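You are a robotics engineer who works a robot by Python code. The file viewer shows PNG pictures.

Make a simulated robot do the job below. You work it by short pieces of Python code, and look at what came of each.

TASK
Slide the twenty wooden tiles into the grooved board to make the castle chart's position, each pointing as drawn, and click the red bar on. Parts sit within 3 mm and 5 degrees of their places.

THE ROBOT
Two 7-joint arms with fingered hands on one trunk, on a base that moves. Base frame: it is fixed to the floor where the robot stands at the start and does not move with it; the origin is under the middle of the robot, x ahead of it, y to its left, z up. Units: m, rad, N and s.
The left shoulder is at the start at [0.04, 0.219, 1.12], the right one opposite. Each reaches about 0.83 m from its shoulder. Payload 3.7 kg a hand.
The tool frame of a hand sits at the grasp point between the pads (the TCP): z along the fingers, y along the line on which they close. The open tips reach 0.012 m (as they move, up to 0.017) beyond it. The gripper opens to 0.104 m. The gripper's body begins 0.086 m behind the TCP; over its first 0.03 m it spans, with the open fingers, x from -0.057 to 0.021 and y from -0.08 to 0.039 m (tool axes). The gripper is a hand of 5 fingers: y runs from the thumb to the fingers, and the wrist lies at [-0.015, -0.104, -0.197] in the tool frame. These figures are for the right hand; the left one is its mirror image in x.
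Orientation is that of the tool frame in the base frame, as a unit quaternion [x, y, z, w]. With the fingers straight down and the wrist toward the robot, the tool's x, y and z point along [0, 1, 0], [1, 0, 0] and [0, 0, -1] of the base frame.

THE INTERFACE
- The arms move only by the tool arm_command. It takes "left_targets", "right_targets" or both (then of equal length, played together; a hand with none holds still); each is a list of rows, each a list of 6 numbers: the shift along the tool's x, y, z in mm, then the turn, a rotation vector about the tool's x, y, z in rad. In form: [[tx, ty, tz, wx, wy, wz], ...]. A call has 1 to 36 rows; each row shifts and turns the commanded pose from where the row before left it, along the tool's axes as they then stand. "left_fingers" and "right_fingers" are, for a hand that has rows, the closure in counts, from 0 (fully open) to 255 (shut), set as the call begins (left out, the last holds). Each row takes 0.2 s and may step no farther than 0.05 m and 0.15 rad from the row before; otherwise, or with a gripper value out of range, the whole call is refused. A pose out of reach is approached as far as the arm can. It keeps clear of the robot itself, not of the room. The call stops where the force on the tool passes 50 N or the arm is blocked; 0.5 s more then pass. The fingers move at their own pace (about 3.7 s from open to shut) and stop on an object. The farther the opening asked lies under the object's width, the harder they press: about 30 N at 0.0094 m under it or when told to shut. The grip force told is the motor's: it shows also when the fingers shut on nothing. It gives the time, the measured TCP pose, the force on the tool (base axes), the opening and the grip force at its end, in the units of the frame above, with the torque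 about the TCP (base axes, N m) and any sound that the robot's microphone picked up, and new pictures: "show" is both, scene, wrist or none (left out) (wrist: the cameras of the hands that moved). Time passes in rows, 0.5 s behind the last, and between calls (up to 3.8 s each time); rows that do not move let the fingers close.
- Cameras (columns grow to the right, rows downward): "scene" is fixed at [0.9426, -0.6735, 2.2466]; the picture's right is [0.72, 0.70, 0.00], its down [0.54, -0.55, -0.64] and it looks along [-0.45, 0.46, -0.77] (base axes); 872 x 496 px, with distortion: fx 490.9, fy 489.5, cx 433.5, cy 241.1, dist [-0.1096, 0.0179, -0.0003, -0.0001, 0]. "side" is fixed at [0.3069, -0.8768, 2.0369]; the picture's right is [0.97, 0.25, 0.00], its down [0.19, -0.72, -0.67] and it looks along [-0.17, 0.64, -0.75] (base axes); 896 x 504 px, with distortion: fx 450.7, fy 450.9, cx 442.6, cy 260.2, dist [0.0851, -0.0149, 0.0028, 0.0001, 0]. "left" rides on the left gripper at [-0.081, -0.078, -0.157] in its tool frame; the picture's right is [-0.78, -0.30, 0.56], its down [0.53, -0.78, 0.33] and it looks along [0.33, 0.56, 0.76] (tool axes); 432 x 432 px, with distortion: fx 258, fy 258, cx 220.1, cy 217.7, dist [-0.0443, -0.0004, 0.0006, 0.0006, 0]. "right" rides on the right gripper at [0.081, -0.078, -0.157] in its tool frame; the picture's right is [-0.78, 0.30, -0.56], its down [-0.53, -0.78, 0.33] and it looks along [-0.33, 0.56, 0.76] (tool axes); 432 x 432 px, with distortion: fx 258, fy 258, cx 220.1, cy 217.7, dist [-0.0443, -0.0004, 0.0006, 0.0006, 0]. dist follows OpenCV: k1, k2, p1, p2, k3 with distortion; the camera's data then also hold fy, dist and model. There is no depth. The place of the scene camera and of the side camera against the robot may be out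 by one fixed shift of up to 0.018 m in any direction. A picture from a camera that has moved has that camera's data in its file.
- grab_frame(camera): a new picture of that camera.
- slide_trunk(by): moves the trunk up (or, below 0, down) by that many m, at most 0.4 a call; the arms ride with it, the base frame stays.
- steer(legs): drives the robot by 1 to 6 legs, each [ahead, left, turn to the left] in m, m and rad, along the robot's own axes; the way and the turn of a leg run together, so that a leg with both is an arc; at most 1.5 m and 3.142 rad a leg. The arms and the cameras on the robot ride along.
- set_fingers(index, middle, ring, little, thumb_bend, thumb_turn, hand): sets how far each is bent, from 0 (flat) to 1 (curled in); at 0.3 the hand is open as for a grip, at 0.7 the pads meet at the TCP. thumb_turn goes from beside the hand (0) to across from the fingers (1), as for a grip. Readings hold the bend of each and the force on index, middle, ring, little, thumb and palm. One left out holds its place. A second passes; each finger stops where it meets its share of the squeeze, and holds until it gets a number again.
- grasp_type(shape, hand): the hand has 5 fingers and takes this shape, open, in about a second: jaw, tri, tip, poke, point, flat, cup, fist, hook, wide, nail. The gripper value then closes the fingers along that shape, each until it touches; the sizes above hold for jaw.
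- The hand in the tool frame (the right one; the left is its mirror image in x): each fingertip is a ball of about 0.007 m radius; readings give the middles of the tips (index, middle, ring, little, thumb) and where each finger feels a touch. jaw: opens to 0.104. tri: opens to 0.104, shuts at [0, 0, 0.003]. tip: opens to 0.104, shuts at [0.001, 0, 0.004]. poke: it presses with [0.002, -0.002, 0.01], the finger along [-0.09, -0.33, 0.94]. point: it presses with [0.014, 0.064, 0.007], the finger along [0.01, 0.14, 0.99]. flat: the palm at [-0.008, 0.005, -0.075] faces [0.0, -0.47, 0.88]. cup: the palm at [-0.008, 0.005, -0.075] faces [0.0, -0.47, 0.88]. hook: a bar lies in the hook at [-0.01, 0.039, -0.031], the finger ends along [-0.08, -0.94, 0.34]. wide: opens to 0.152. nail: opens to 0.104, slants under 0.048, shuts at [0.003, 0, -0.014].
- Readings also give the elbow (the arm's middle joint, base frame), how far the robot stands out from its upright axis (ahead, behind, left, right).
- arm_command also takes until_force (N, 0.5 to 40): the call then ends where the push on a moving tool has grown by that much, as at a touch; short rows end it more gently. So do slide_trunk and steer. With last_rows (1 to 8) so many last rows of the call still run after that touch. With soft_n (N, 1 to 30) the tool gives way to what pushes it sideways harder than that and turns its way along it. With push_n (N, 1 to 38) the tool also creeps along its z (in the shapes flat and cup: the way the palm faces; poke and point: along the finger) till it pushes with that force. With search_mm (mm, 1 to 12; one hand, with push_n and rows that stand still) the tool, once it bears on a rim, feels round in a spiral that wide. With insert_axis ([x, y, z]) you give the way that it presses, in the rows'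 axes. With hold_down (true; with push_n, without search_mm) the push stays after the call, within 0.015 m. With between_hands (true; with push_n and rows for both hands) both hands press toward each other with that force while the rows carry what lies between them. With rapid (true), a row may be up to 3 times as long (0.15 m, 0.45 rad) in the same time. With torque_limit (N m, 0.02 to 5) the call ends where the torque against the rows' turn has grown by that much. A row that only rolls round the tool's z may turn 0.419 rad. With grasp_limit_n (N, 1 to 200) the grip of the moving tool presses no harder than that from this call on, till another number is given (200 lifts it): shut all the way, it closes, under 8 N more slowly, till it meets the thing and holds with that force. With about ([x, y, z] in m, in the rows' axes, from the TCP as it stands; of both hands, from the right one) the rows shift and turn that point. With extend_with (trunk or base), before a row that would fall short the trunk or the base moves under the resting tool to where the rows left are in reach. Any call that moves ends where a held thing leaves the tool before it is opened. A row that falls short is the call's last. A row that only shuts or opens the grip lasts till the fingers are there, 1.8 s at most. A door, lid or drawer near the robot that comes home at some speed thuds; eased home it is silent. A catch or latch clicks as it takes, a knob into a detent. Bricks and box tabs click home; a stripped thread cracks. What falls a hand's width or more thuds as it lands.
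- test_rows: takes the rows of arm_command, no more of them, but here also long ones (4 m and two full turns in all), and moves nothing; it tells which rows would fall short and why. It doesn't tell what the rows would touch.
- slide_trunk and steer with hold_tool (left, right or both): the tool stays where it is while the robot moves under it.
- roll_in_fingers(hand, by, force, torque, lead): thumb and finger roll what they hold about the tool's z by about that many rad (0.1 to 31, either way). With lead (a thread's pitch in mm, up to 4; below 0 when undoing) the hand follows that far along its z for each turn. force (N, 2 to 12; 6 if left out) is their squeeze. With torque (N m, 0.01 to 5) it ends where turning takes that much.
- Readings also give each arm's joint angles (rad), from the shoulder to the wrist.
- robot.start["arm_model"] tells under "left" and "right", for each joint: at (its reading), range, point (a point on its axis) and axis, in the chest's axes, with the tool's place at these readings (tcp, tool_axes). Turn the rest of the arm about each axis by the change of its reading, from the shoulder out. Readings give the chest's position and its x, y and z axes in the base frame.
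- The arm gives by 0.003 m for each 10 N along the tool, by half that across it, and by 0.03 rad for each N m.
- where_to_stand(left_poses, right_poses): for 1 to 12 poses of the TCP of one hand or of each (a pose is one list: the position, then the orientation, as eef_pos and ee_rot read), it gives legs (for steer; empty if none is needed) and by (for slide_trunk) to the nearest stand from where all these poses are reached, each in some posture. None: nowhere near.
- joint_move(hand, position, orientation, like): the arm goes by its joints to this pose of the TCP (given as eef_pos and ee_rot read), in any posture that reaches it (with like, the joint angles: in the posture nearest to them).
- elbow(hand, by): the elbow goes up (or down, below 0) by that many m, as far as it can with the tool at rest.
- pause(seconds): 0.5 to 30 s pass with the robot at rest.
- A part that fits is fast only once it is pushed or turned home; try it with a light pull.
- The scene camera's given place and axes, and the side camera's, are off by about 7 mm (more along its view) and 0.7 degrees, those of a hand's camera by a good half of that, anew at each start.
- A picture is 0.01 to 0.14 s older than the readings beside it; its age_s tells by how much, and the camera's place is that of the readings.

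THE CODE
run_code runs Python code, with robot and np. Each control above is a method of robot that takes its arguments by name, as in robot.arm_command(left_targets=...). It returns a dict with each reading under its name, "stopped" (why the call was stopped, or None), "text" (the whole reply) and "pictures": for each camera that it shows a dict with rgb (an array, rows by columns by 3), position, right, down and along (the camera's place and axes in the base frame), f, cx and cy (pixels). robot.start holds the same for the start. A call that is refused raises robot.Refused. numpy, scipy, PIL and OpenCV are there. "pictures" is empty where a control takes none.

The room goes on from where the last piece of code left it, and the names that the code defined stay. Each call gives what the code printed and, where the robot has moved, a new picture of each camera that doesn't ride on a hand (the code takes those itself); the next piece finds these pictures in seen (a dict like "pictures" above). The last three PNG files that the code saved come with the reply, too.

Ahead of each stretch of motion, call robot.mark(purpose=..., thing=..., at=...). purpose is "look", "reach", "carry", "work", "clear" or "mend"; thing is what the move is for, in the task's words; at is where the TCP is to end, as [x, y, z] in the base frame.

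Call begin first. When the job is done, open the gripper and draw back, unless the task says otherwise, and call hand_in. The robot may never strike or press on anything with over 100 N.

Request:
begin()

```text
The code runs in /workdir/runs/start0.
time_s: 0.0
left_eef_pos: [0.4581, 0.2271, 1.0522]
left_ee_rot: [0.707, 0.707, 0.0, 0.0]
left_contact_force: [0.0, 0.7, 0.6]
left_wrist_torque: [-0.02, -0.02, -0.01]
left_width: 0.1037
left_grasp_force: 0.0
left_shape: jaw
left_bend: [0.3, 0.3, 0.3, 0.3, 0.3, 0.97]
left_finger forces: [0.1, 0.0, 0.0, 0.0, 0.0, 0.1]
left_fingertips: [[-0.0057, 0.0581, 0.0024], [0.0104, 0.0591, 0.0038], [0.0281, 0.0605, -0.0005], [0.043, 0.0567, -0.0193], [-0.0001, -0.0596, 0.0022]]
left_joint angles: [1.377, 0.93, -0.841, 2.107, 1.166, -1.799, 0.951]
left_elbow: [0.2405, 0.4637, 1.0937]
right_eef_pos: [0.5581, -0.1812, 1.0255]
right_ee_rot: [0.707, 0.707, -0.001, -0.001]
right_contact_force: [-0.1, 0.2, -0.3]
right_wrist_torque: [0.02, -0.01, -0.05]
right_width: 0.1038
right_grasp_force: 0.1
right_shape: jaw
right_bend: [0.3, 0.3, 0.3, 0.3, 0.3, 0.97]
right_finger forces: [0.0, 0.1, 0.0, 0.0, 0.1, 0.0]
right_fingertips: [[0.0065, 0.0579, 0.003], [-0.0113, 0.0591, 0.0051], [-0.0277, 0.0592, -0.0002], [-0.0434, 0.0569, -0.0197], [-0.0004, -0.0589, 0.0016]]
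right_joint angles: [1.381, 0.668, -0.956, 1.738, -2.185, 1.677, -2.307]
right_elbow: [0.2964, -0.4043, 1.0814]
trunk travel left (down, up): [-0.357, 0.114]
robot x, y, heading: [0.0026, -0.0001, 0.002]
stands out: [0.634, 0.369, 0.541, 0.48]
chest position: [0.0029, -0.0001, 1.1192]
chest axes: [[1.0, 0.0, -0.0022], [0.0, 1.0, -0.0003], [0.0022, 0.0003, 1.0]]
at 0 s; pictures: scene, side
```

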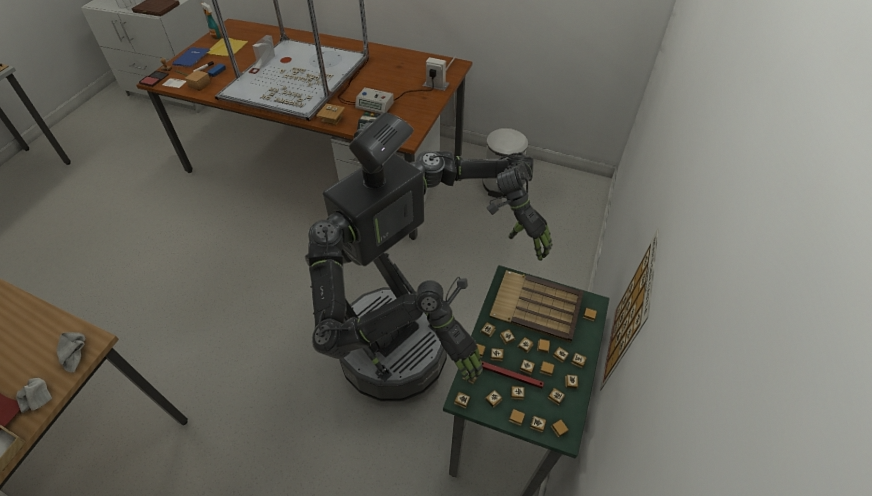

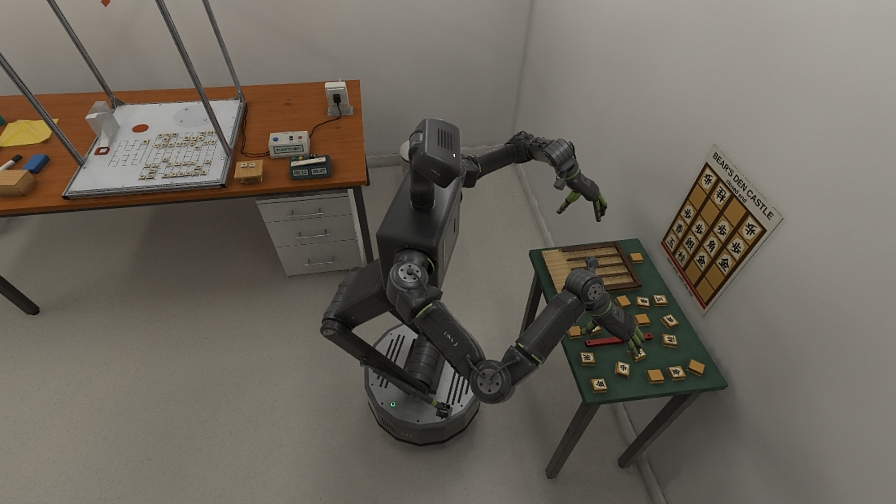

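```python
import cv2, json
from PIL import Image
print(robot.start.keys())
print(robot.start['arm_model'])
P={}
for c in ['scene','side','left','right']:
    r=robot.grab_frame(camera=c)
    P[c]=r['pictures'][c]
    print(c,{k:v for k,v in P[c].items() if k!='rgb'})
def crop(p,x0,y0,x1,y1,s,name):
    im=p['rgb'][y0:y1,x0:x1]
    im=cv2.resize(im,None,fx=s,fy=s,interpolation=cv2.INTER_CUBIC)
    Image.fromarray(im).save(name)
crop(P['scene'],430,230,680,470,5,'a.png')
crop(P['side'],510,130,800,420,4,'b.png')
Image.fromarray(cv2.resize(np.hstack([P['left']['rgb'],P['right']['rgb']]),None,fx=2,fy=2,interpolation=cv2.INTER_CUBIC)).save('c.png')
```

```text
dict_keys(['stopped', 'text', 'time_s', 'left_eef_pos', 'left_ee_rot', 'left_contact_force', 'left_wrist_torque', 'left_width', 'left_grasp_force', 'left_shape', 'left_bend', 'left_finger forces', 'left_fingertips', 'left_joint angles', 'left_elbow', 'right_eef_pos', 'right_ee_rot', 'right_contact_force', 'right_wrist_torque', 'right_width', 'right_grasp_force', 'right_shape', 'right_bend', 'right_finger forces', 'right_fingertips', 'right_joint angles', 'right_elbow', 'trunk travel left (down, up)', 'robot x, y, heading', 'stands out', 'chest position', 'chest axes', 'pictures', 'arm_model'])
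{'left': {'at': [1.37689, 0.92939, -0.84195, 2.10609, 1.16536, -1.79891, 0.95051], 'range': [[-1.15192, 2.96706], [-0.40143, 2.56563], [-2.56563, 2.56563], [0.03491, 2.51327], [-2.86234, 2.86234], [-2.00713, 2.00713], [-3.00197, 3.00197]], 'point': [[0.0376, 0.1502, 0.0007], [0.0376, 0.2188, 0.0007], [0.0935, 0.295, -0.0101], [0.2382, 0.464, -0.0246], [0.285, 0.399, 0.0279], [0.3476, 0.2411, 0.1319], [0.3808, 0.2411, 0.0881]], 'axis': [[0.0, -1.0, -0.0003], [0.1907, -0.0003, 0.9817], [-0.5873, -0.8013, 0.1138], [0.3816, -0.3982, -0.8342], [-0.3144, 0.7927, -0.5222], [-0.6483, -0.5812, -0.492], [-0.6044, -0.0002, 0.7967]], 'slides': [False, False, False, False, False, False, False], 'tcp': [0.4527, 0.2262, -0.065], 'tool_axes': [[0.0, 1.0, 0.0003], [1.0, 0.0, 0.0033], [0.0033, 0.0003, -1.0]]}, 'right': {'at': [1.38073, 0.66759, -0.95714, 1.73852, -2.18533, 1.67796, -2.30767], 'range': [[-1.15192, 2.96706], [-0.40143, 2.56563], [-2.56563, 2.56563], [0.03491, 2.51327], [-2.86234, 2.86234], [-2.00713, 2.00713], [-3.00197, 3.00197]], 'point': [[0.0376, -0.151, 0.0006], [0.0376, -0.2195, 0.0006], [0.111, -0.2784, -0.0134], [0.2944, -0.403, -0.0366], [0.3554, -0.3441, 0.0079], [0.4485, -0.1976, 0.1053], [0.4818, -0.1975, 0.0615]], 'axis': [[0.0, -1.0, -0.0003], [-0.1869, 0.0003, -0.9824], [0.7715, -0.6191, -0.147], [-0.1975, -0.4525, 0.8696], [0.4676, 0.7362, 0.4892], [-0.5901, 0.6721, -0.4473], [0.6043, 0.0003, -0.7967]], 'slides': [False, False, False, False, False, False, False], 'tcp': [0.5536, -0.1825, -0.0916], 'tool_axes': [[0.0, 1.0, 0.0004], [1.0, 0.0, 0.0032], [0.0032, 0.0004, -1.0]]}}
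scene {'position': array([ 0.9426, -0.6735,  2.2466]), 'right': array([0.717, 0.697, 0.   ]), 'down': array([ 0.5361, -0.5515, -0.639 ]), 'along': array([-0.4454,  0.4582, -0.7692]), 'f': 490.9, 'cx': 433.5, 'cy': 241.1, 'fy': 489.5, 'dist': array([-1.096e-01,  1.790e-02, -3.000e-04, -1.000e-04,  0.000e+00]), 'model': 'radial', 'age_s': 0.077}
side {'position': array([ 0.3069, -0.8768,  2.0369]), 'right': array([0.9682, 0.2501, 0.    ]), 'down': array([ 0.1866, -0.7222, -0.666 ]), 'along': array([-0.1666,  0.6448, -0.746 ]), 'f': 450.7, 'cx': 442.6, 'cy': 260.2, 'fy': 450.9, 'dist': array([ 0.0851, -0.0149,  0.0028,  0.0001,  0.    ]), 'model': 'radial', 'age_s': 0.087}
left {'position': array([0.3772, 0.1457, 1.2087]), 'right': array([-0.2959, -0.7764, -0.5563]), 'down': array([-0.7775,  0.5341, -0.3319]), 'along': array([ 0.555 ,  0.3343, -0.7618]), 'f': 258.0, 'cx': 220.1, 'cy': 217.7, 'fy': 258.0, 'dist': array([-0.0443, -0.0004,  0.0006,  0.0006,  0.    ]), 'model': 'radial', 'age_s': 0.066}
right {'position': array([ 0.4796, -0.1004,  1.1808]), 'right': array([ 0.2961, -0.7757,  0.5573]), 'down': array([-0.7776, -0.5345, -0.3309]), 'along': array([ 0.5546, -0.3353, -0.7616]), 'f': 258.0, 'cx': 220.1, 'cy': 217.7, 'fy': 258.0, 'dist': array([-0.0443, -0.0004,  0.0006,  0.0006,  0.    ]), 'model': 'radial', 'age_s': 0.081}
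at 0 s; pictures: a.png, b.png, c.png
```

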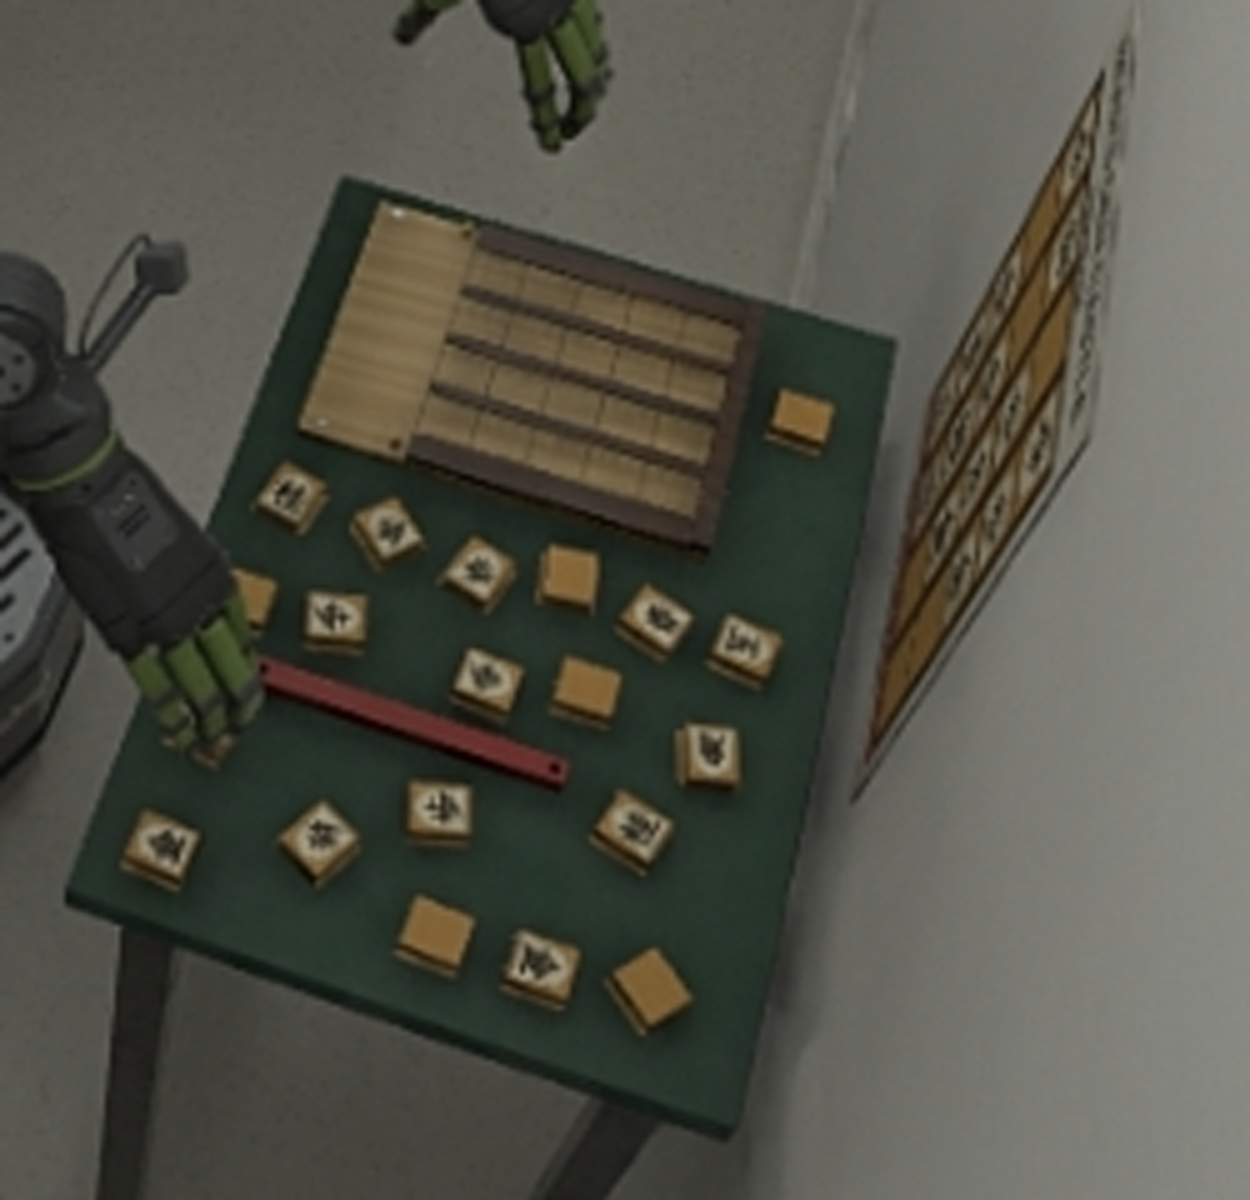

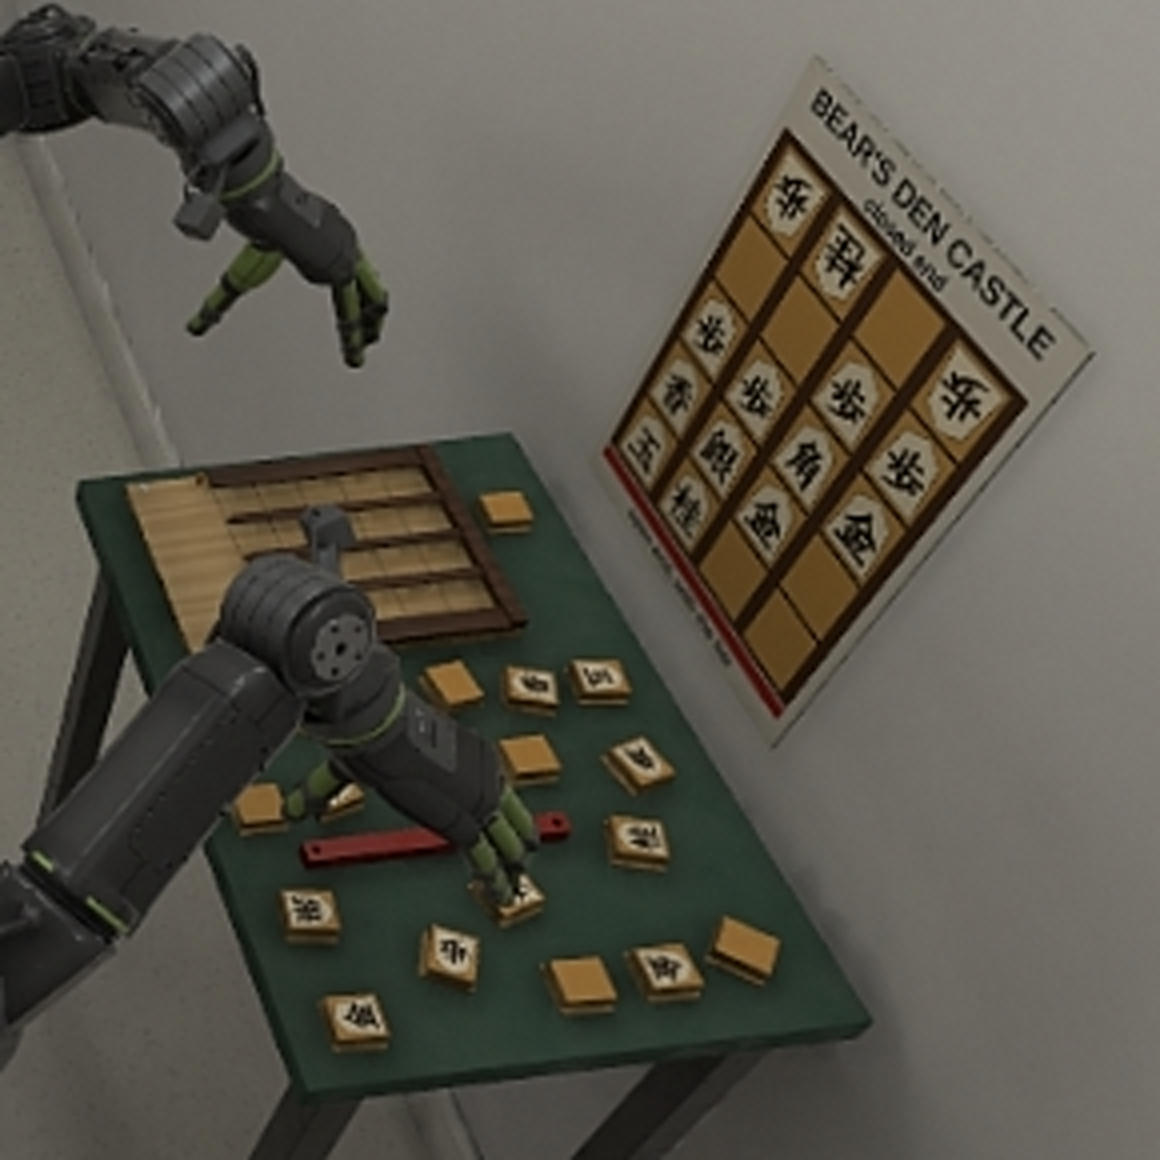

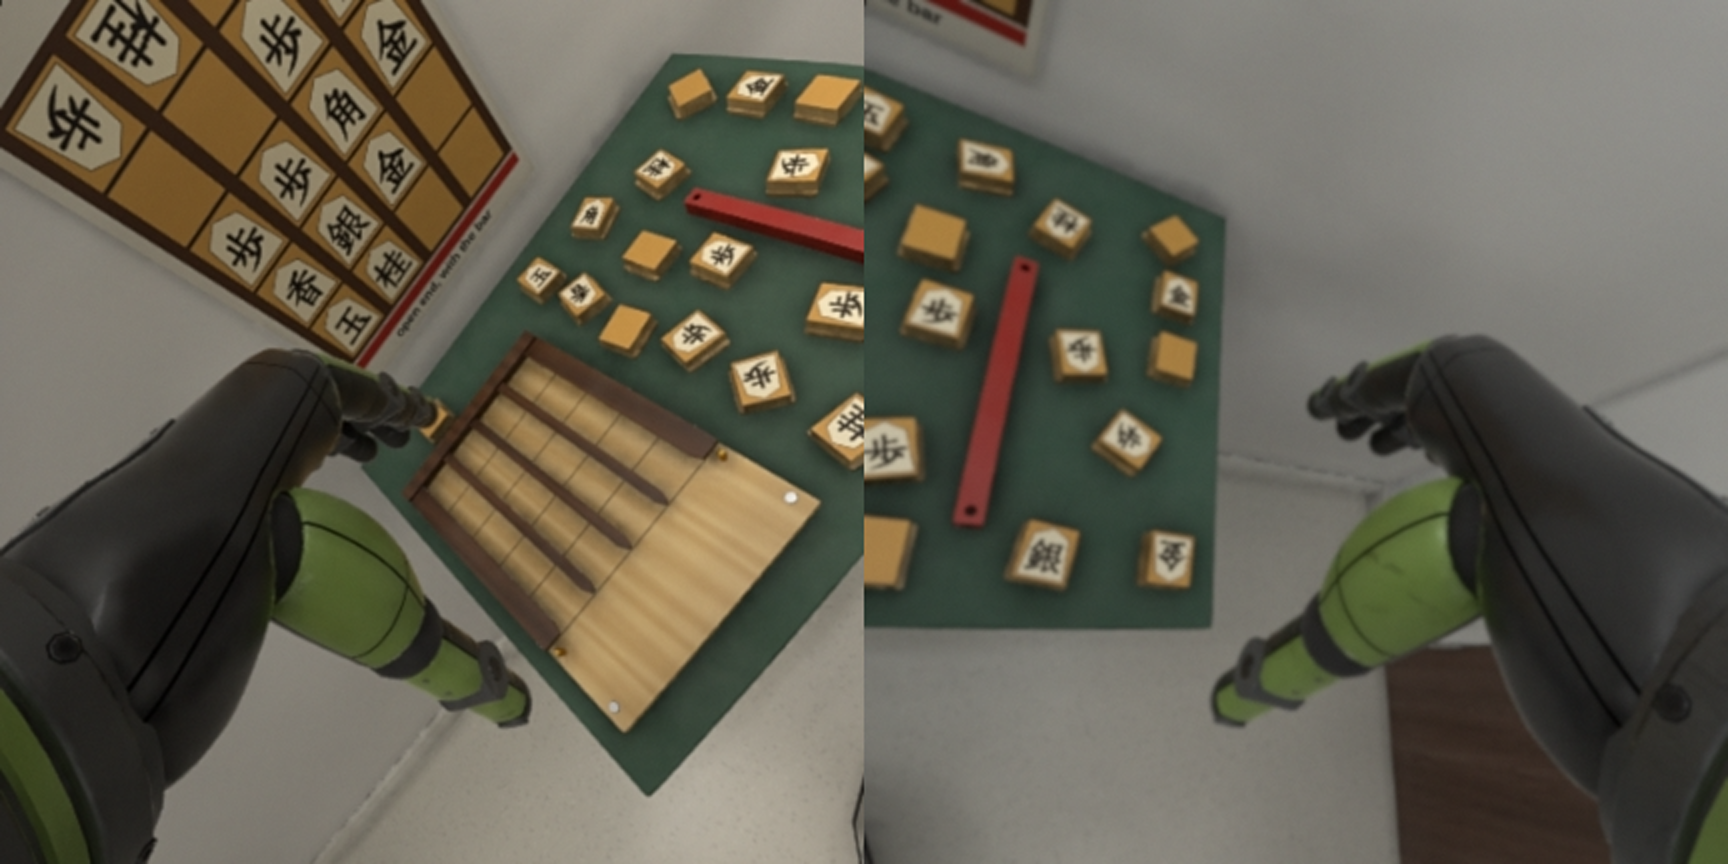

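```python
import time
from scipy.spatial.transform import Rotation as Rot
def grab(c,n=6):
    ims=[]
    for i in range(n):
        p=robot.grab_frame(camera=c)['pictures'][c]
        ims.append(p['rgb'].astype(np.float32))
    p=dict(p); p['rgb']=np.clip(np.mean(ims,0),0,255).round().astype(np.uint8)
    return p
t0=time.time()
P0={c:grab(c,10) for c in ['scene','side','left','right']}
print(time.time()-t0)
def Kof(p): return np.array([[p['f'],0,p['cx']],[0,p.get('fy',p['f']),p['cy']],[0,0,1.]])
def Rof(p):
    R=np.array([p['right'],p['down'],p['along']],float)
    U,_,V=np.linalg.svd(R); return U@V
def proj(p,X):
    X=np.atleast_2d(np.array(X,float))
    c=(X-p['position'])@Rof(p).T
    x=c[:,0]/c[:,2];y=c[:,1]/c[:,2]
    k1,k2,p1,p2,k3=p['dist']; r2=x*x+y*y
    d=1+k1*r2+k2*r2**2+k3*r2**3
    xd=x*d+2*p1*x*y+p2*(r2+2*x*x); yd=y*d+p1*(r2+2*y*y)+2*p2*x*y
    return np.stack([p['f']*xd+p['cx'],p['fy']*yd+p['cy']],1)
def rays(p,uv):
    uv=np.atleast_2d(np.array(uv,float))
    n=cv2.undistortPointsIter(uv.reshape(-1,1,2),Kof(p),np.array(p['dist'],float),None,None,(3,50,1e-9)).reshape(-1,2)
    d=np.c_[n,np.ones(len(n))]@Rof(p)
    return d/np.linalg.norm(d,axis=1,keepdims=True)
def onz(p,uv,z):
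    d=rays(p,uv); t=(z-p['position'][2])/d[:,2]
    return p['position']+d*t[:,None]
def tri(obs):
    A=np.zeros((3,3));b=np.zeros(3)
    for p,uv in obs:
        d=rays(p,uv)[0];M=np.eye(3)-np.outer(d,d);A+=M;b+=M@p['position']
    X=np.linalg.solve(A,b)
    return X,[np.round(proj(p,X)[0]-uv,1) for p,uv in obs]
def crop(p,x0,y0,x1,y1,s,name=None,grid=0,gain=1.0):
    im=p['rgb'][y0:y1,x0:x1]
    im=cv2.resize(im,None,fx=s,fy=s,interpolation=cv2.INTER_CUBIC)
    im=np.clip(im.astype(float)*gain,0,255).astype(np.uint8)
    if grid:
        for x in range((x0//grid+1)*grid,x1,grid):
            u=int((x-x0+.5)*s); cv2.line(im,(u,0),(u,8),(0,255,255),1); cv2.putText(im,str(x),(u-12,20),0,.4,(0,255,255),1)
        for y in range((y0//grid+1)*grid,y1,grid):
            v=int((y-y0+.5)*s); cv2.line(im,(0,v),(8,v),(0,255,255),1); cv2.putText(im,str(y),(10,v+4),0,.4,(0,255,255),1)
    if name: Image.fromarray(im).save(name)
    return im
crop(P0['left'],180,150,432,410,5,'a.png',20,1.2)
crop(P0['right'],0,20,200,330,4,'b.png',20,1.3)
crop(P0['left'],230,10,432,240,6,'c.png',20,1.2)
```

```text
18.733394384384155
at 0 s; pictures: a.png, b.png, c.png
```

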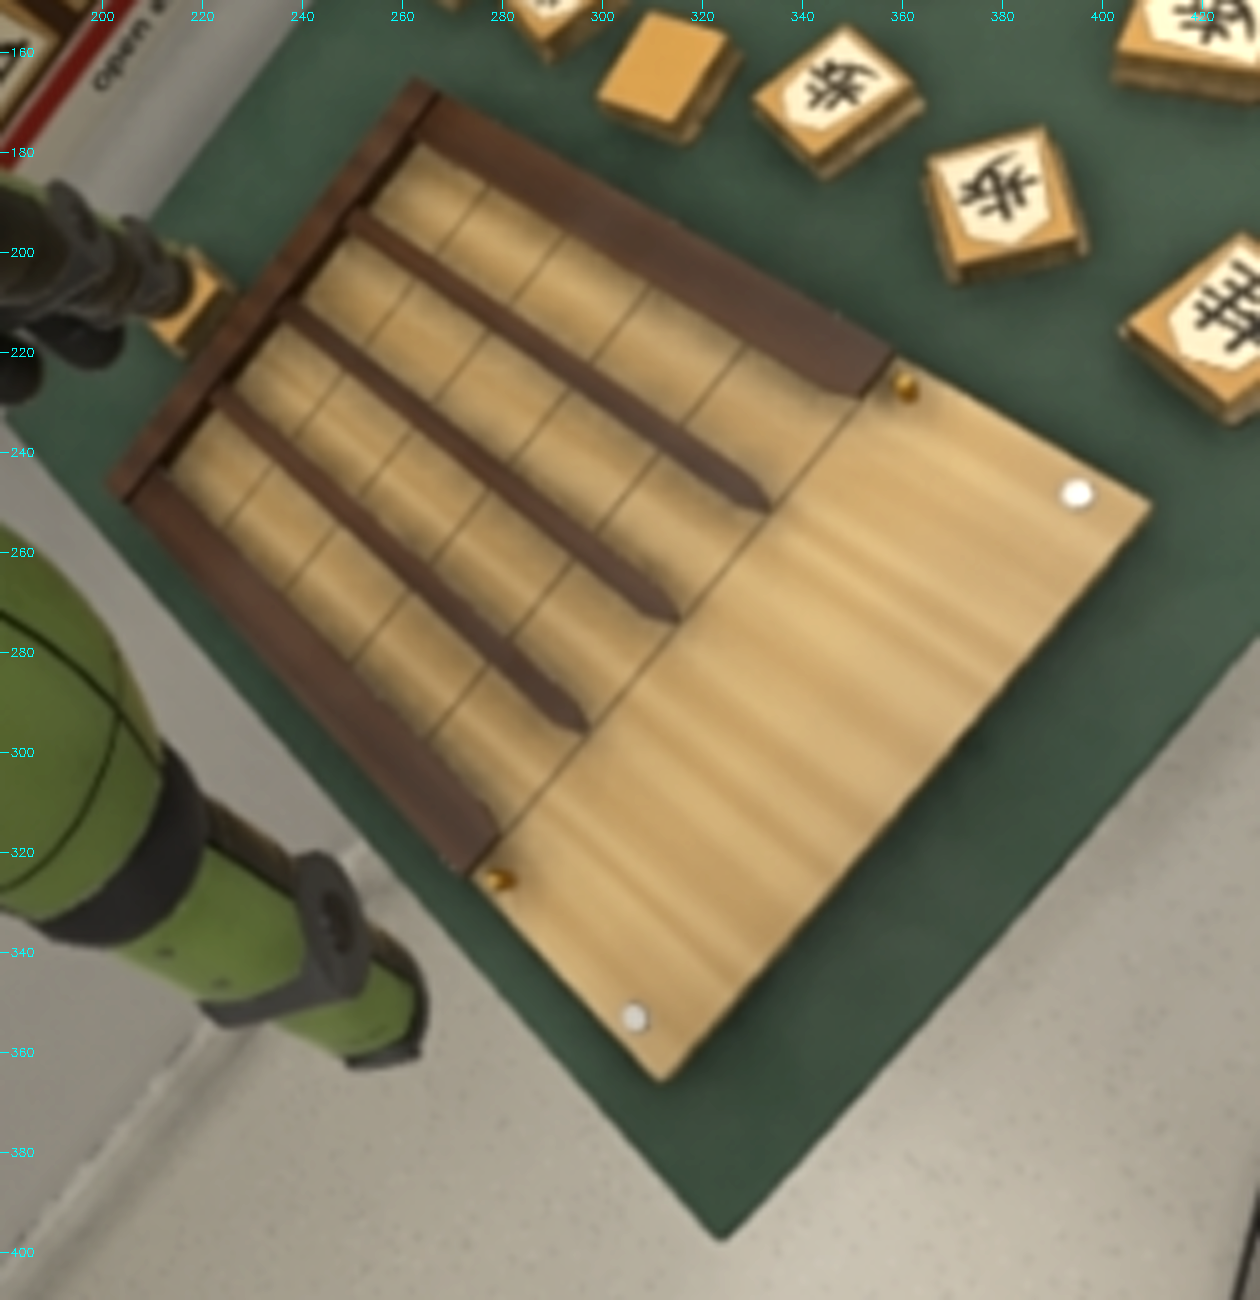

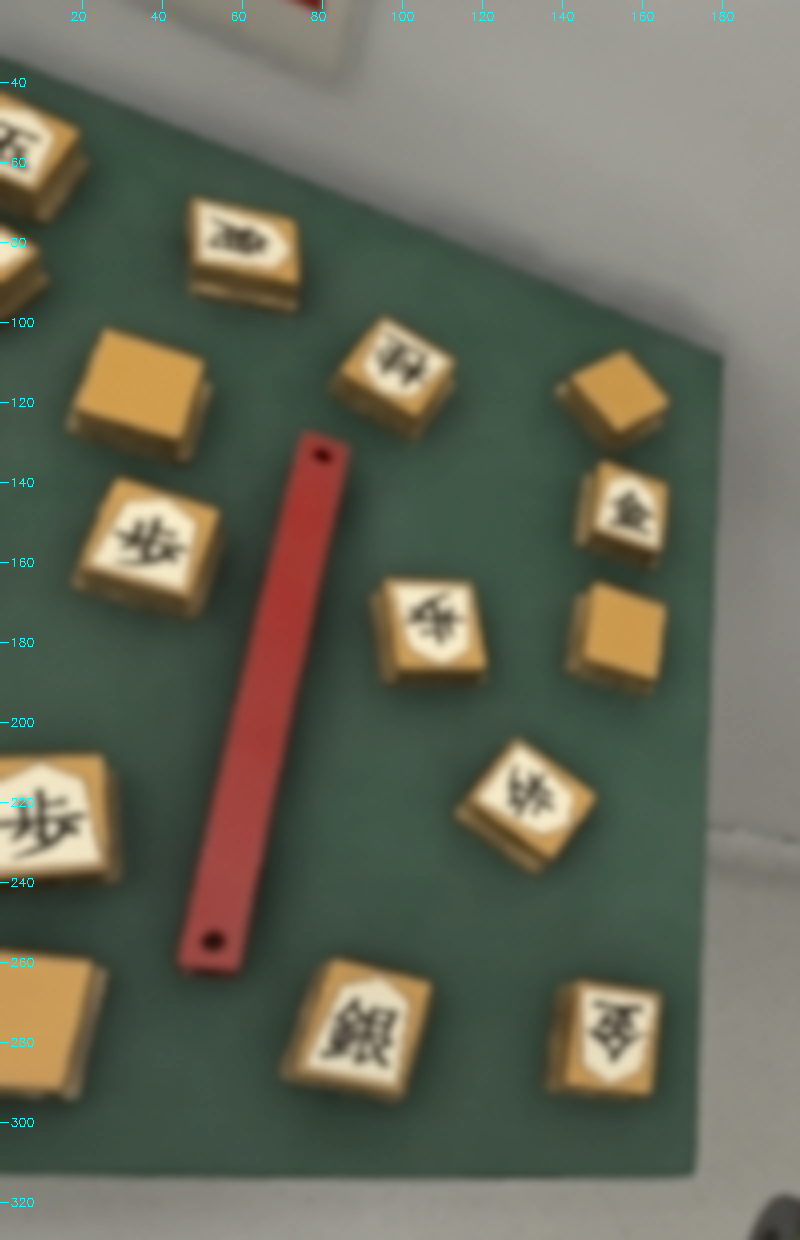

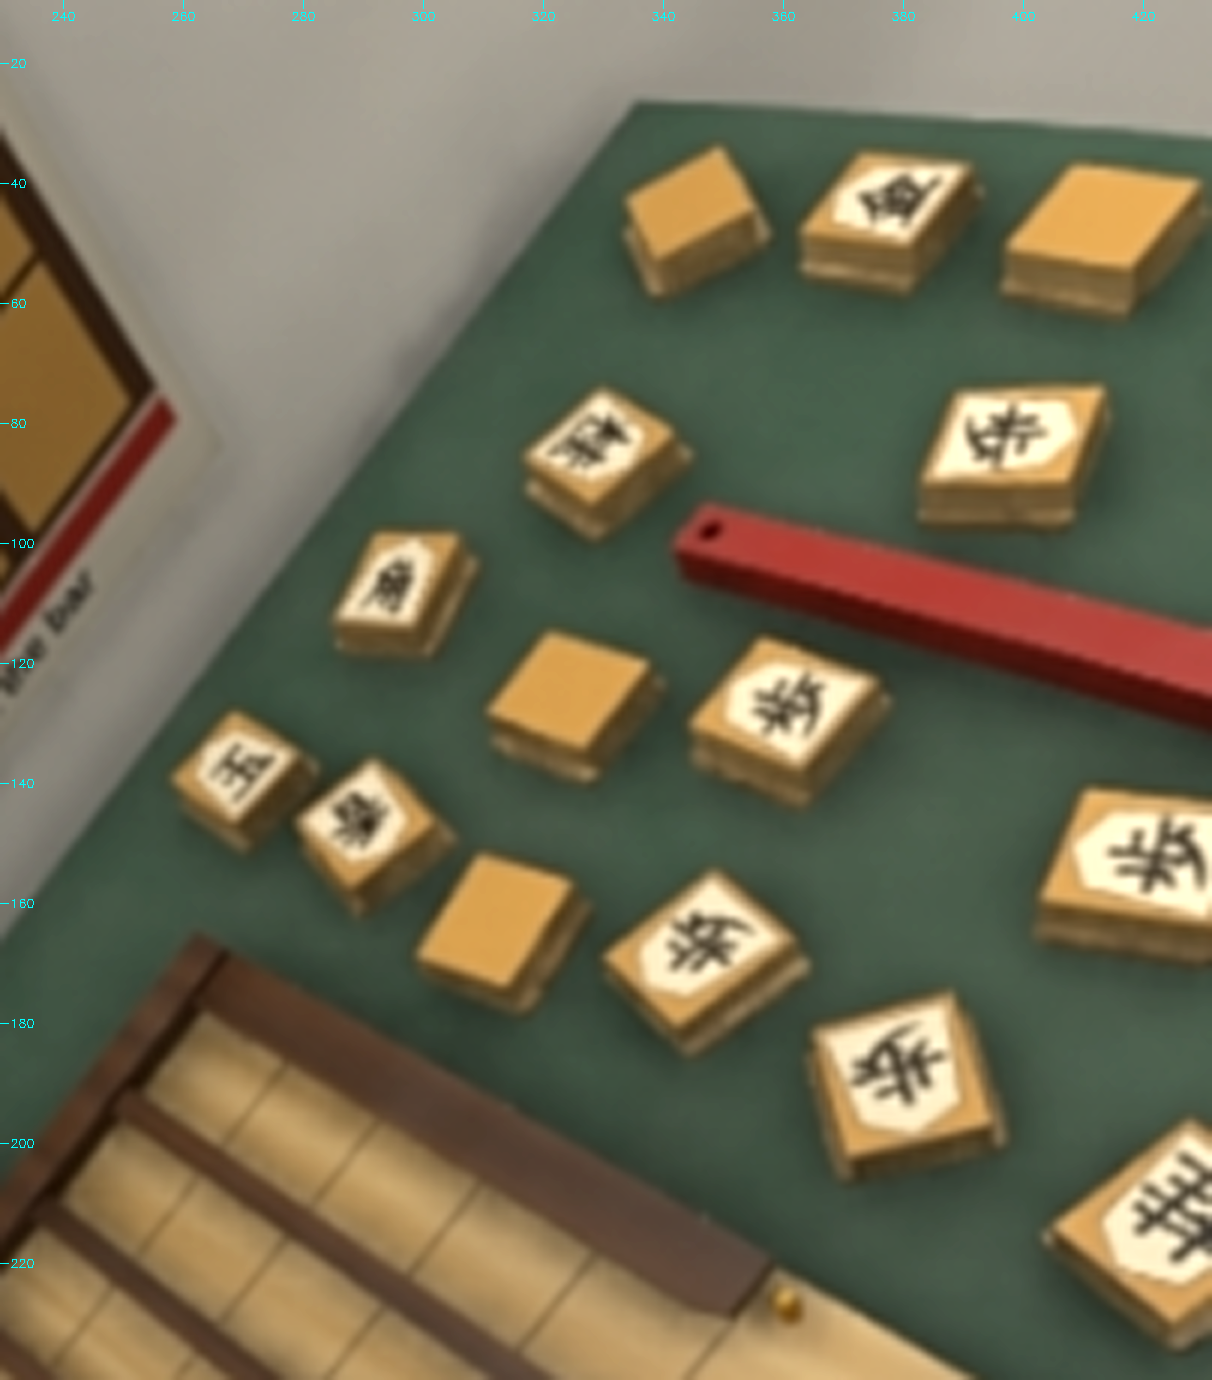

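```python
crop(P0['scene'],435,255,620,465,6,'a.png',20,1.7)
crop(P0['side'],520,230,735,415,6,'b.png',20,1.7)
crop(P0['left'],0,0,280,200,4,'c.png',20,1.5)
```

```text
at 0 s; pictures: a.png, b.png, c.png
```

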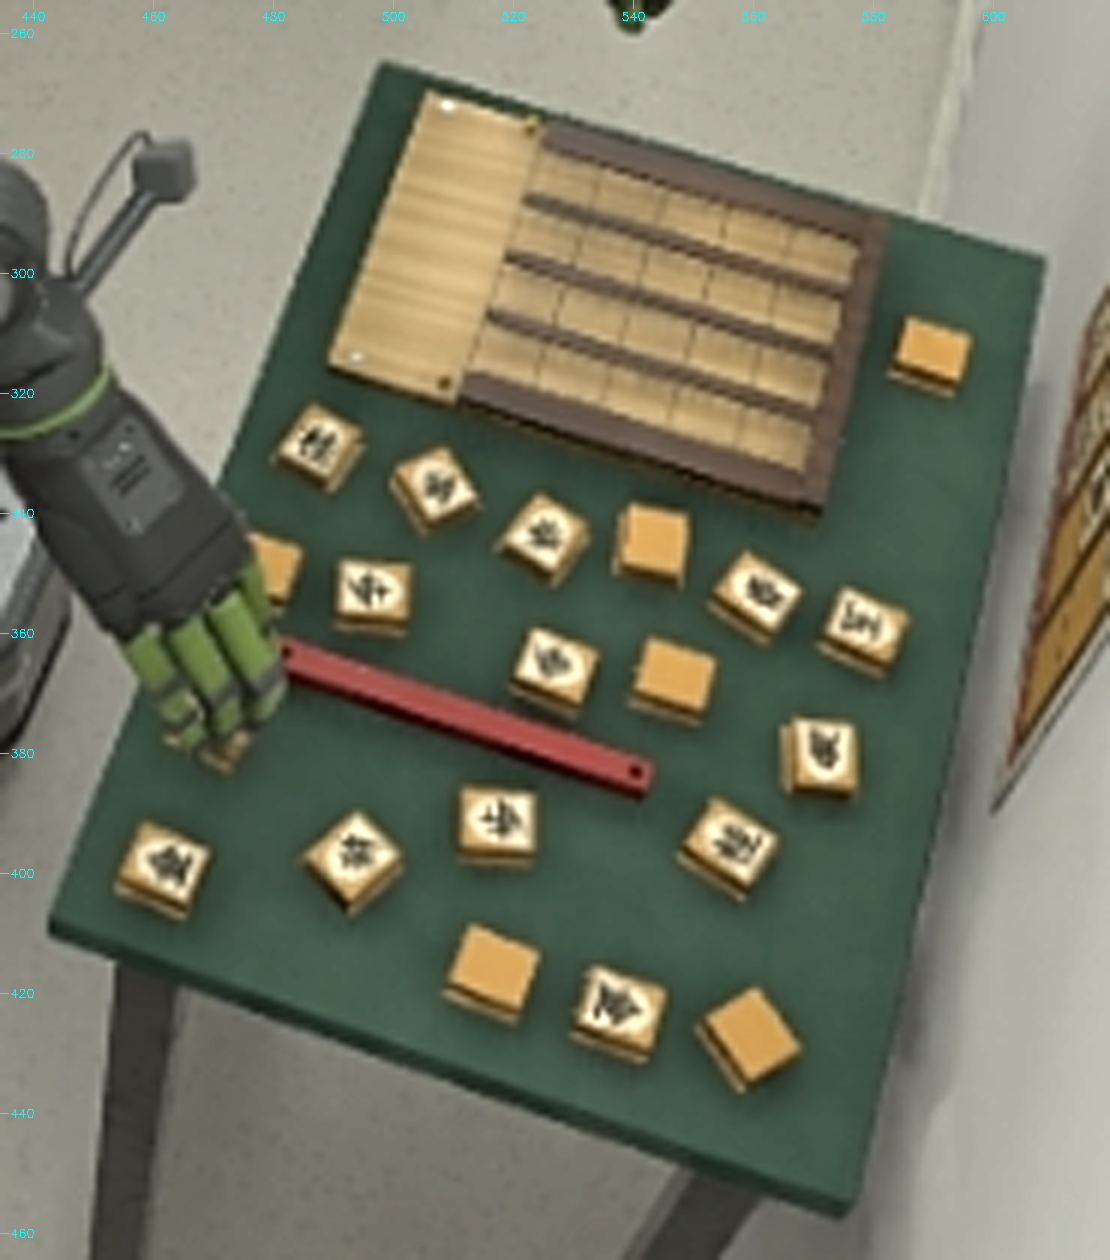

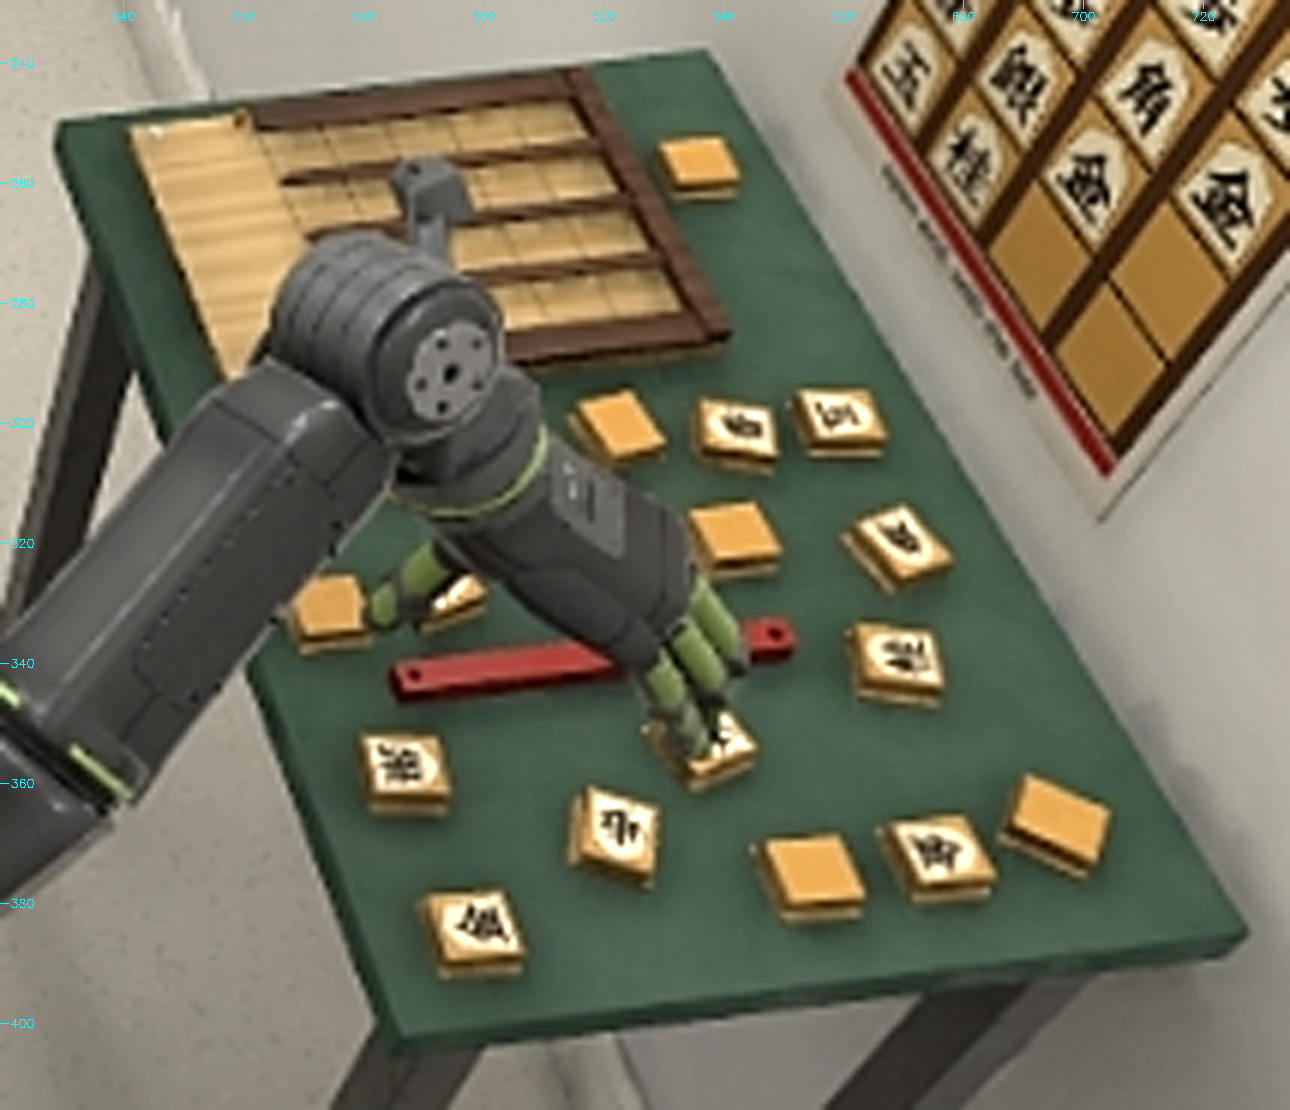

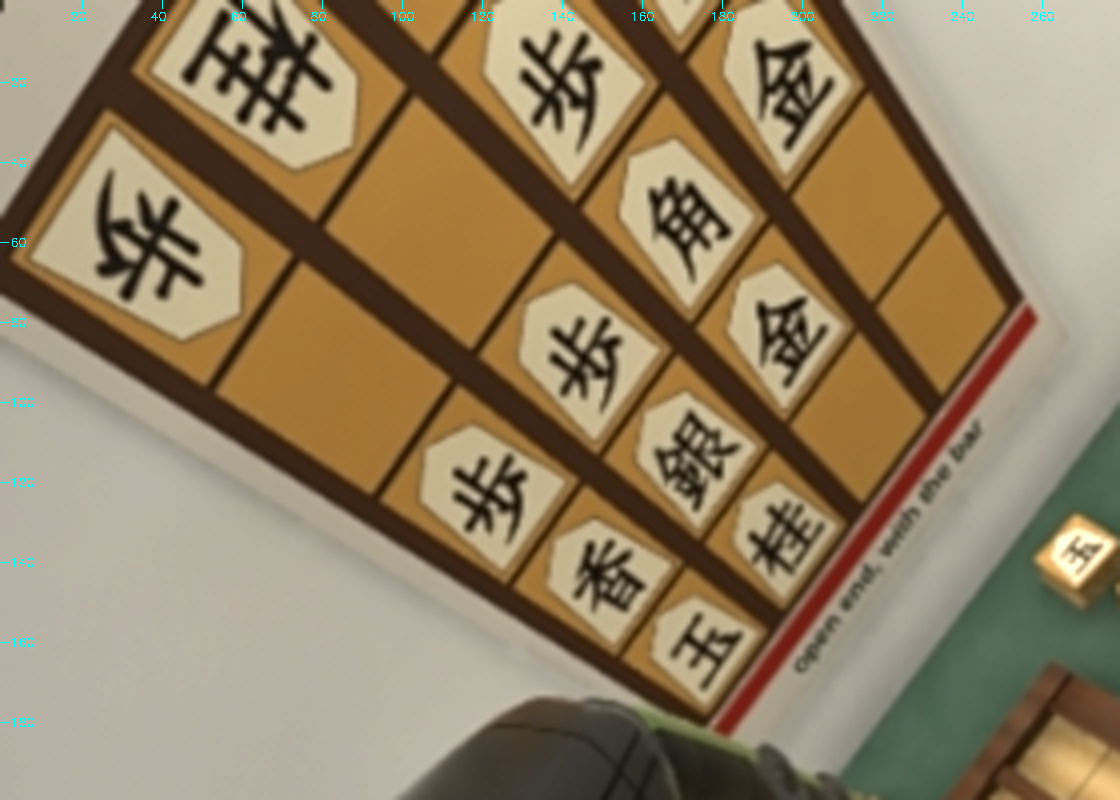

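```python
def cv_(x0,y0,s): return lambda X,Y: np.array([x0+(X+.5)/s-.5,y0+(Y+.5)/s-.5])
sc=cv_(435,255,6); sd=cv_(520,230,6); la=cv_(180,150,5); lc=cv_(230,10,6); rb=cv_(0,20,4)
OBS={'NL':{'scene':sc(381,61),'side':sd(55,121),'left':la(722,1243)},
'FL':{'scene':sc(1046,259),'side':sd(706,48)},
'FR':{'scene':sc(853,1203),'side':sd(1250,931),'left':lc(637,100),'right':rb(724,356)},
'NR':{'scene':sc(48,917),'side':sd(402,1040),'right':rb(695,1176)},
'hf':{'scene':sc(636,772),'side':sd(775,633),'left':lc(709,529),'right':rb(322,455)},
'hn':{'scene':sc(287,652),'side':sd(414,674),'right':rb(213,941)},
'sr':{'scene':sc(356,357),'left':la(1077,493)},
'sl':{'scene':sc(447,105),'left':la(635,1017),'side':sd(155,131)},
}
for k,o in OBS.items():
    print(k,*tri([(P0[c],uv) for c,uv in o.items()]))
for k in ['FR','hf']:
    print(k,*tri([(P0[c],OBS[k][c]) for c in ['left','right']]))
b=cv_(510,130,4)
src=np.float32([b(815,55),b(1095,350),b(773,745),b(590,460)])
H=cv2.getPerspectiveTransform(src,np.float32([[0,0],[800,0],[800,1000],[0,1000]]))
im=cv2.warpPerspective(P0['side']['rgb'],H,(800,1000),flags=cv2.INTER_CUBIC)
Image.fromarray(np.clip(im*1.7,0,255).astype(np.uint8)).save('a.png')
```

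```text
NL [0.34126083 0.27741886 0.81916748] [array([-1.6, -5.9]), array([2.2, 6. ]), array([-6. , -2.5])]
FL [0.72160504 0.45566689 0.8041648 ] [array([ 0.7, -6.3]), array([2. , 5.7])]
FR [ 0.94533466 -0.08814353  0.7932592 ] [array([-2.2, -5.7]), array([1.4, 8.9]), array([-5.6, -1.1]), array([-1.2, -2.7])]
NR [ 0.56608447 -0.24835767  0.80109447] [array([-0.4, -6.5]), array([2. , 6.9]), array([-0.4, -4.8])]
hf [0.73450122 0.01092602 0.81242721] [array([-1.9, -5.5]), array([0.6, 8. ]), array([-5.8, -1.2]), array([-2. , -4.8])]
hn [ 0.56080513 -0.06334292  0.82194818] [array([-1.1, -6.1]), array([1.7, 6.9]), array([-1.7, -7.6])]
sr [0.4724201  0.10037482 0.78961877] [array([-1.7, -0. ]), array([-4.7, -1.5])]
sl [0.39709019 0.2704561  0.83257621] [array([-1.5, -5.9]), array([-6.7, -3.4]), array([1.6, 6.1])]
FR [ 0.93643973 -0.09386582  0.7924982 ] [array([-1.1, -1.2]), array([-0.8,  1.5])]
hf [0.72990626 0.00466354 0.80838117] [array([-0.7, -0.6]), array([-0.4,  1.1])]
at 0 s; pictures: a.png
```

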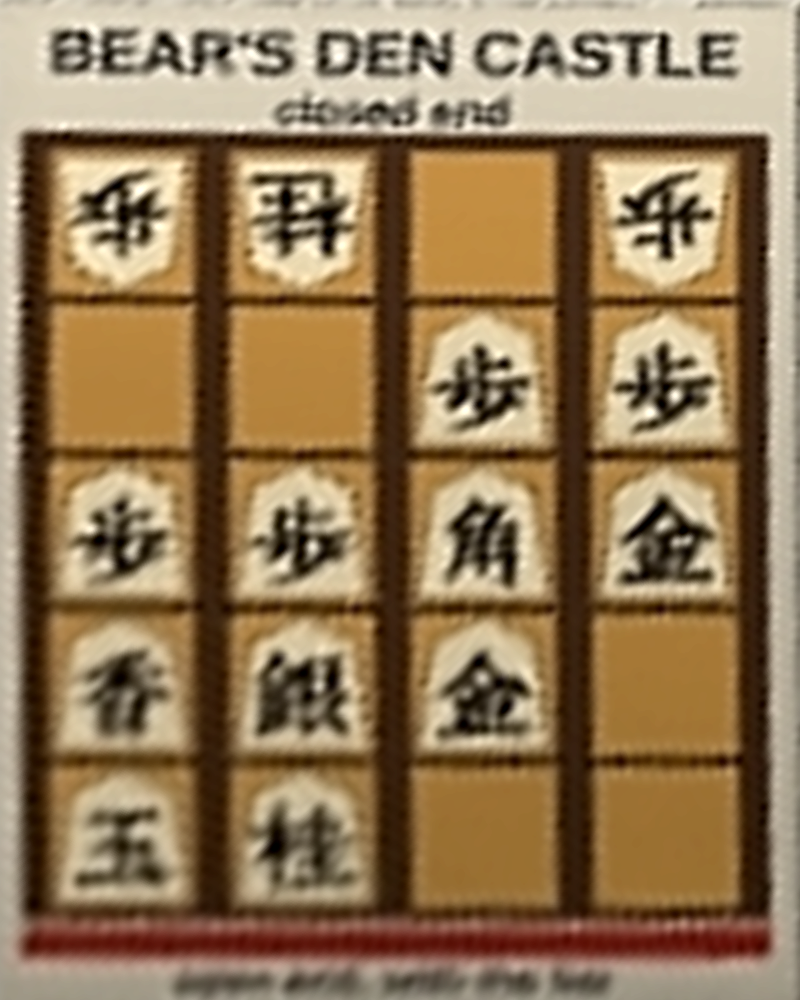

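```python
from scipy.optimize import least_squares
TO={'N1':{'scene':sc(316,440)},
'P1':{'scene':sc(436,485),'left':lc(900,1073)},
'P2':{'scene':sc(545,533),'left':lc(700,952)},
'B1':{'scene':sc(655,537),'left':lc(495,922),'side':sd(618,424)},
'L':{'scene':sc(758,592),'left':lc(365,820),'side':sd(737,428)},
'K':{'scene':sc(865,625),'left':lc(240,767),'side':sd(838,415)},
'B2':{'side':sd(330,604)},
'P3':{'scene':sc(373,590)},
'P4':{'scene':sc(555,662),'left':lc(783,704),'right':rb(150,540)},
'B3':{'scene':sc(676,672),'left':lc(570,690),'right':rb(140,382),'side':sd(733,530)},
'A':{'scene':sc(823,752),'left':lc(398,580),'right':rb(243,243),'side':sd(900,540)},
'S':{'side':sd(404,766),'right':rb(364,1027)},
'P5':{'scene':sc(498,820),'left':lc(1012,435),'right':rb(436,625)},
'N2':{'scene':sc(730,842),'left':lc(600,445),'right':rb(398,364),'side':sd(897,655)},
'G1':{'scene':sc(165,862),'side':sd(475,925),'right':rb(613,1037)},
'P6':{'scene':sc(353,855),'side':sd(617,828),'right':rb(530,797)},
'B4':{'scene':sc(493,968),'side':sd(814,868),'right':rb(622,633),'left':lc(1102,215)},
'G2':{'scene':sc(621,1005),'side':sd(941,850),'right':rb(628,508),'left':lc(888,200)},
'B5':{'scene':sc(751,1035),'side':sd(1060,818),'right':rb(619,390),'left':lc(690,205)},
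'B6':{'scene':sc(934,350),'side':sd(700,160)}}
ALL={**OBS,**TO}
grp={k:(0 if k in['NL','FL','FR','NR'] else 1 if k in['hf','hn'] else 2 if k in['sr','sl'] else 3) for k in ALL}
def adj(p,d):
    # d: rotvec in the camera frame, shift in the camera frame
    q=dict(p);R=Rof(p)
    R2=Rot.from_rotvec(d[:3]).as_matrix().T@R
    q['right'],q['down'],q['along']=R2; q['position']=p['position']+R.T@d[3:6]
    return q
cams=['scene','side','left','right']; keys=list(ALL)
x0=np.r_[np.zeros(24),[.80,.812,.808,.814],np.concatenate([onz(P0[list(ALL[k])[0]],list(ALL[k].values())[0],.81)[0,:2] for k in keys])]
def res(x):
    C={c:adj(P0[c],x[6*i:6*i+6]) for i,c in enumerate(cams)}
    r=[]
    for j,k in enumerate(keys):
        X=np.r_[x[28+2*j:30+2*j],x[24+grp[k]]]
        for c,uv in ALL[k].items(): r+=list((proj(C[c],X)[0]-uv)/.5)
    for i in range(4):
        r+=list(x[6*i:6*i+3]/(.008 if i<2 else .005))+list(x[6*i+3:6*i+6]/(.010 if i<2 else .003))
    return np.array(r)
s=least_squares(res,x0);x=s.x
np.set_printoptions(precision=4,suppress=True,linewidth=160)
print(s.cost,len(s.fun));print(x[:24].reshape(4,6),x[24:28]); print(np.sqrt(np.diag(np.linalg.inv(s.jac.T@s.jac)))[24:32])
CD={c:x[6*i:6*i+6].copy() for i,c in enumerate(cams)}
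XY={k:x[28+2*j:30+2*j] for j,k in enumerate(keys)}
for k in keys: print(k,XY[k])
for a,b in [('NL','FL'),('NR','FR'),('NR','NL'),('FR','FL'),('sr','sl'),('hn','hf')]:
    d=XY[b]-XY[a];print(a,b,np.linalg.norm(d),np.degrees(np.arctan2(d[1],d[0])))
```

```text
12.56966340679418 184
[[ 0.0054 -0.0034  0.0014 -0.0041 -0.0001  0.005 ]
 [-0.0176  0.0008 -0.0002 -0.0047  0.0086  0.0002]
 [ 0.0008 -0.0027 -0.0043 -0.0018  0.0006 -0.0015]
 [-0.0038  0.0007  0.0009  0.0002 -0.0005  0.0018]] [0.7876 0.805  0.8033 0.8043]
[0.0038 0.0037 0.0043 0.0035 0.0028 0.0033 0.0034 0.0045]
NL [0.3336 0.2829]
FL [0.716  0.4449]
FR [ 0.9448 -0.0952]
NR [ 0.563  -0.2581]
hf [0.7342 0.0044]
hn [ 0.5579 -0.0697]
sr [0.4662 0.0993]
sl [0.3918 0.2747]
N1 [0.485  0.0406]
P1 [0.5521 0.0654]
P2 [0.6127 0.0832]
B1 [0.6588 0.1213]
L [0.7202 0.1343]
K [0.773  0.1575]
B2 [ 0.5148 -0.0371]
P3 [ 0.5675 -0.0088]
P4 [0.6654 0.0246]
B3 [0.7159 0.0642]
A [0.7986 0.0804]
S [ 0.5553 -0.1229]
P5 [ 0.6983 -0.0659]
N2 [0.7928 0.0077]
G1 [ 0.5908 -0.2003]
P6 [ 0.6566 -0.1302]
B4 [ 0.7452 -0.1272]
G2 [ 0.8036 -0.1002]
B5 [ 0.8596 -0.0667]
B6 [0.7049 0.3316]
NL FL 0.41528692515463655 22.958000835937366
NR FR 0.41509392685923935 23.109056027630512
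NR NL 0.5876465504502822 112.97734619562237
FR FL 0.5865521602699878 112.95838885208974
sr sl 0.19059803872552153 112.97912609097637
hn hf 0.19118578099353498 22.776748857571874
at 0 s; pictures: none, as the robot has not moved
```

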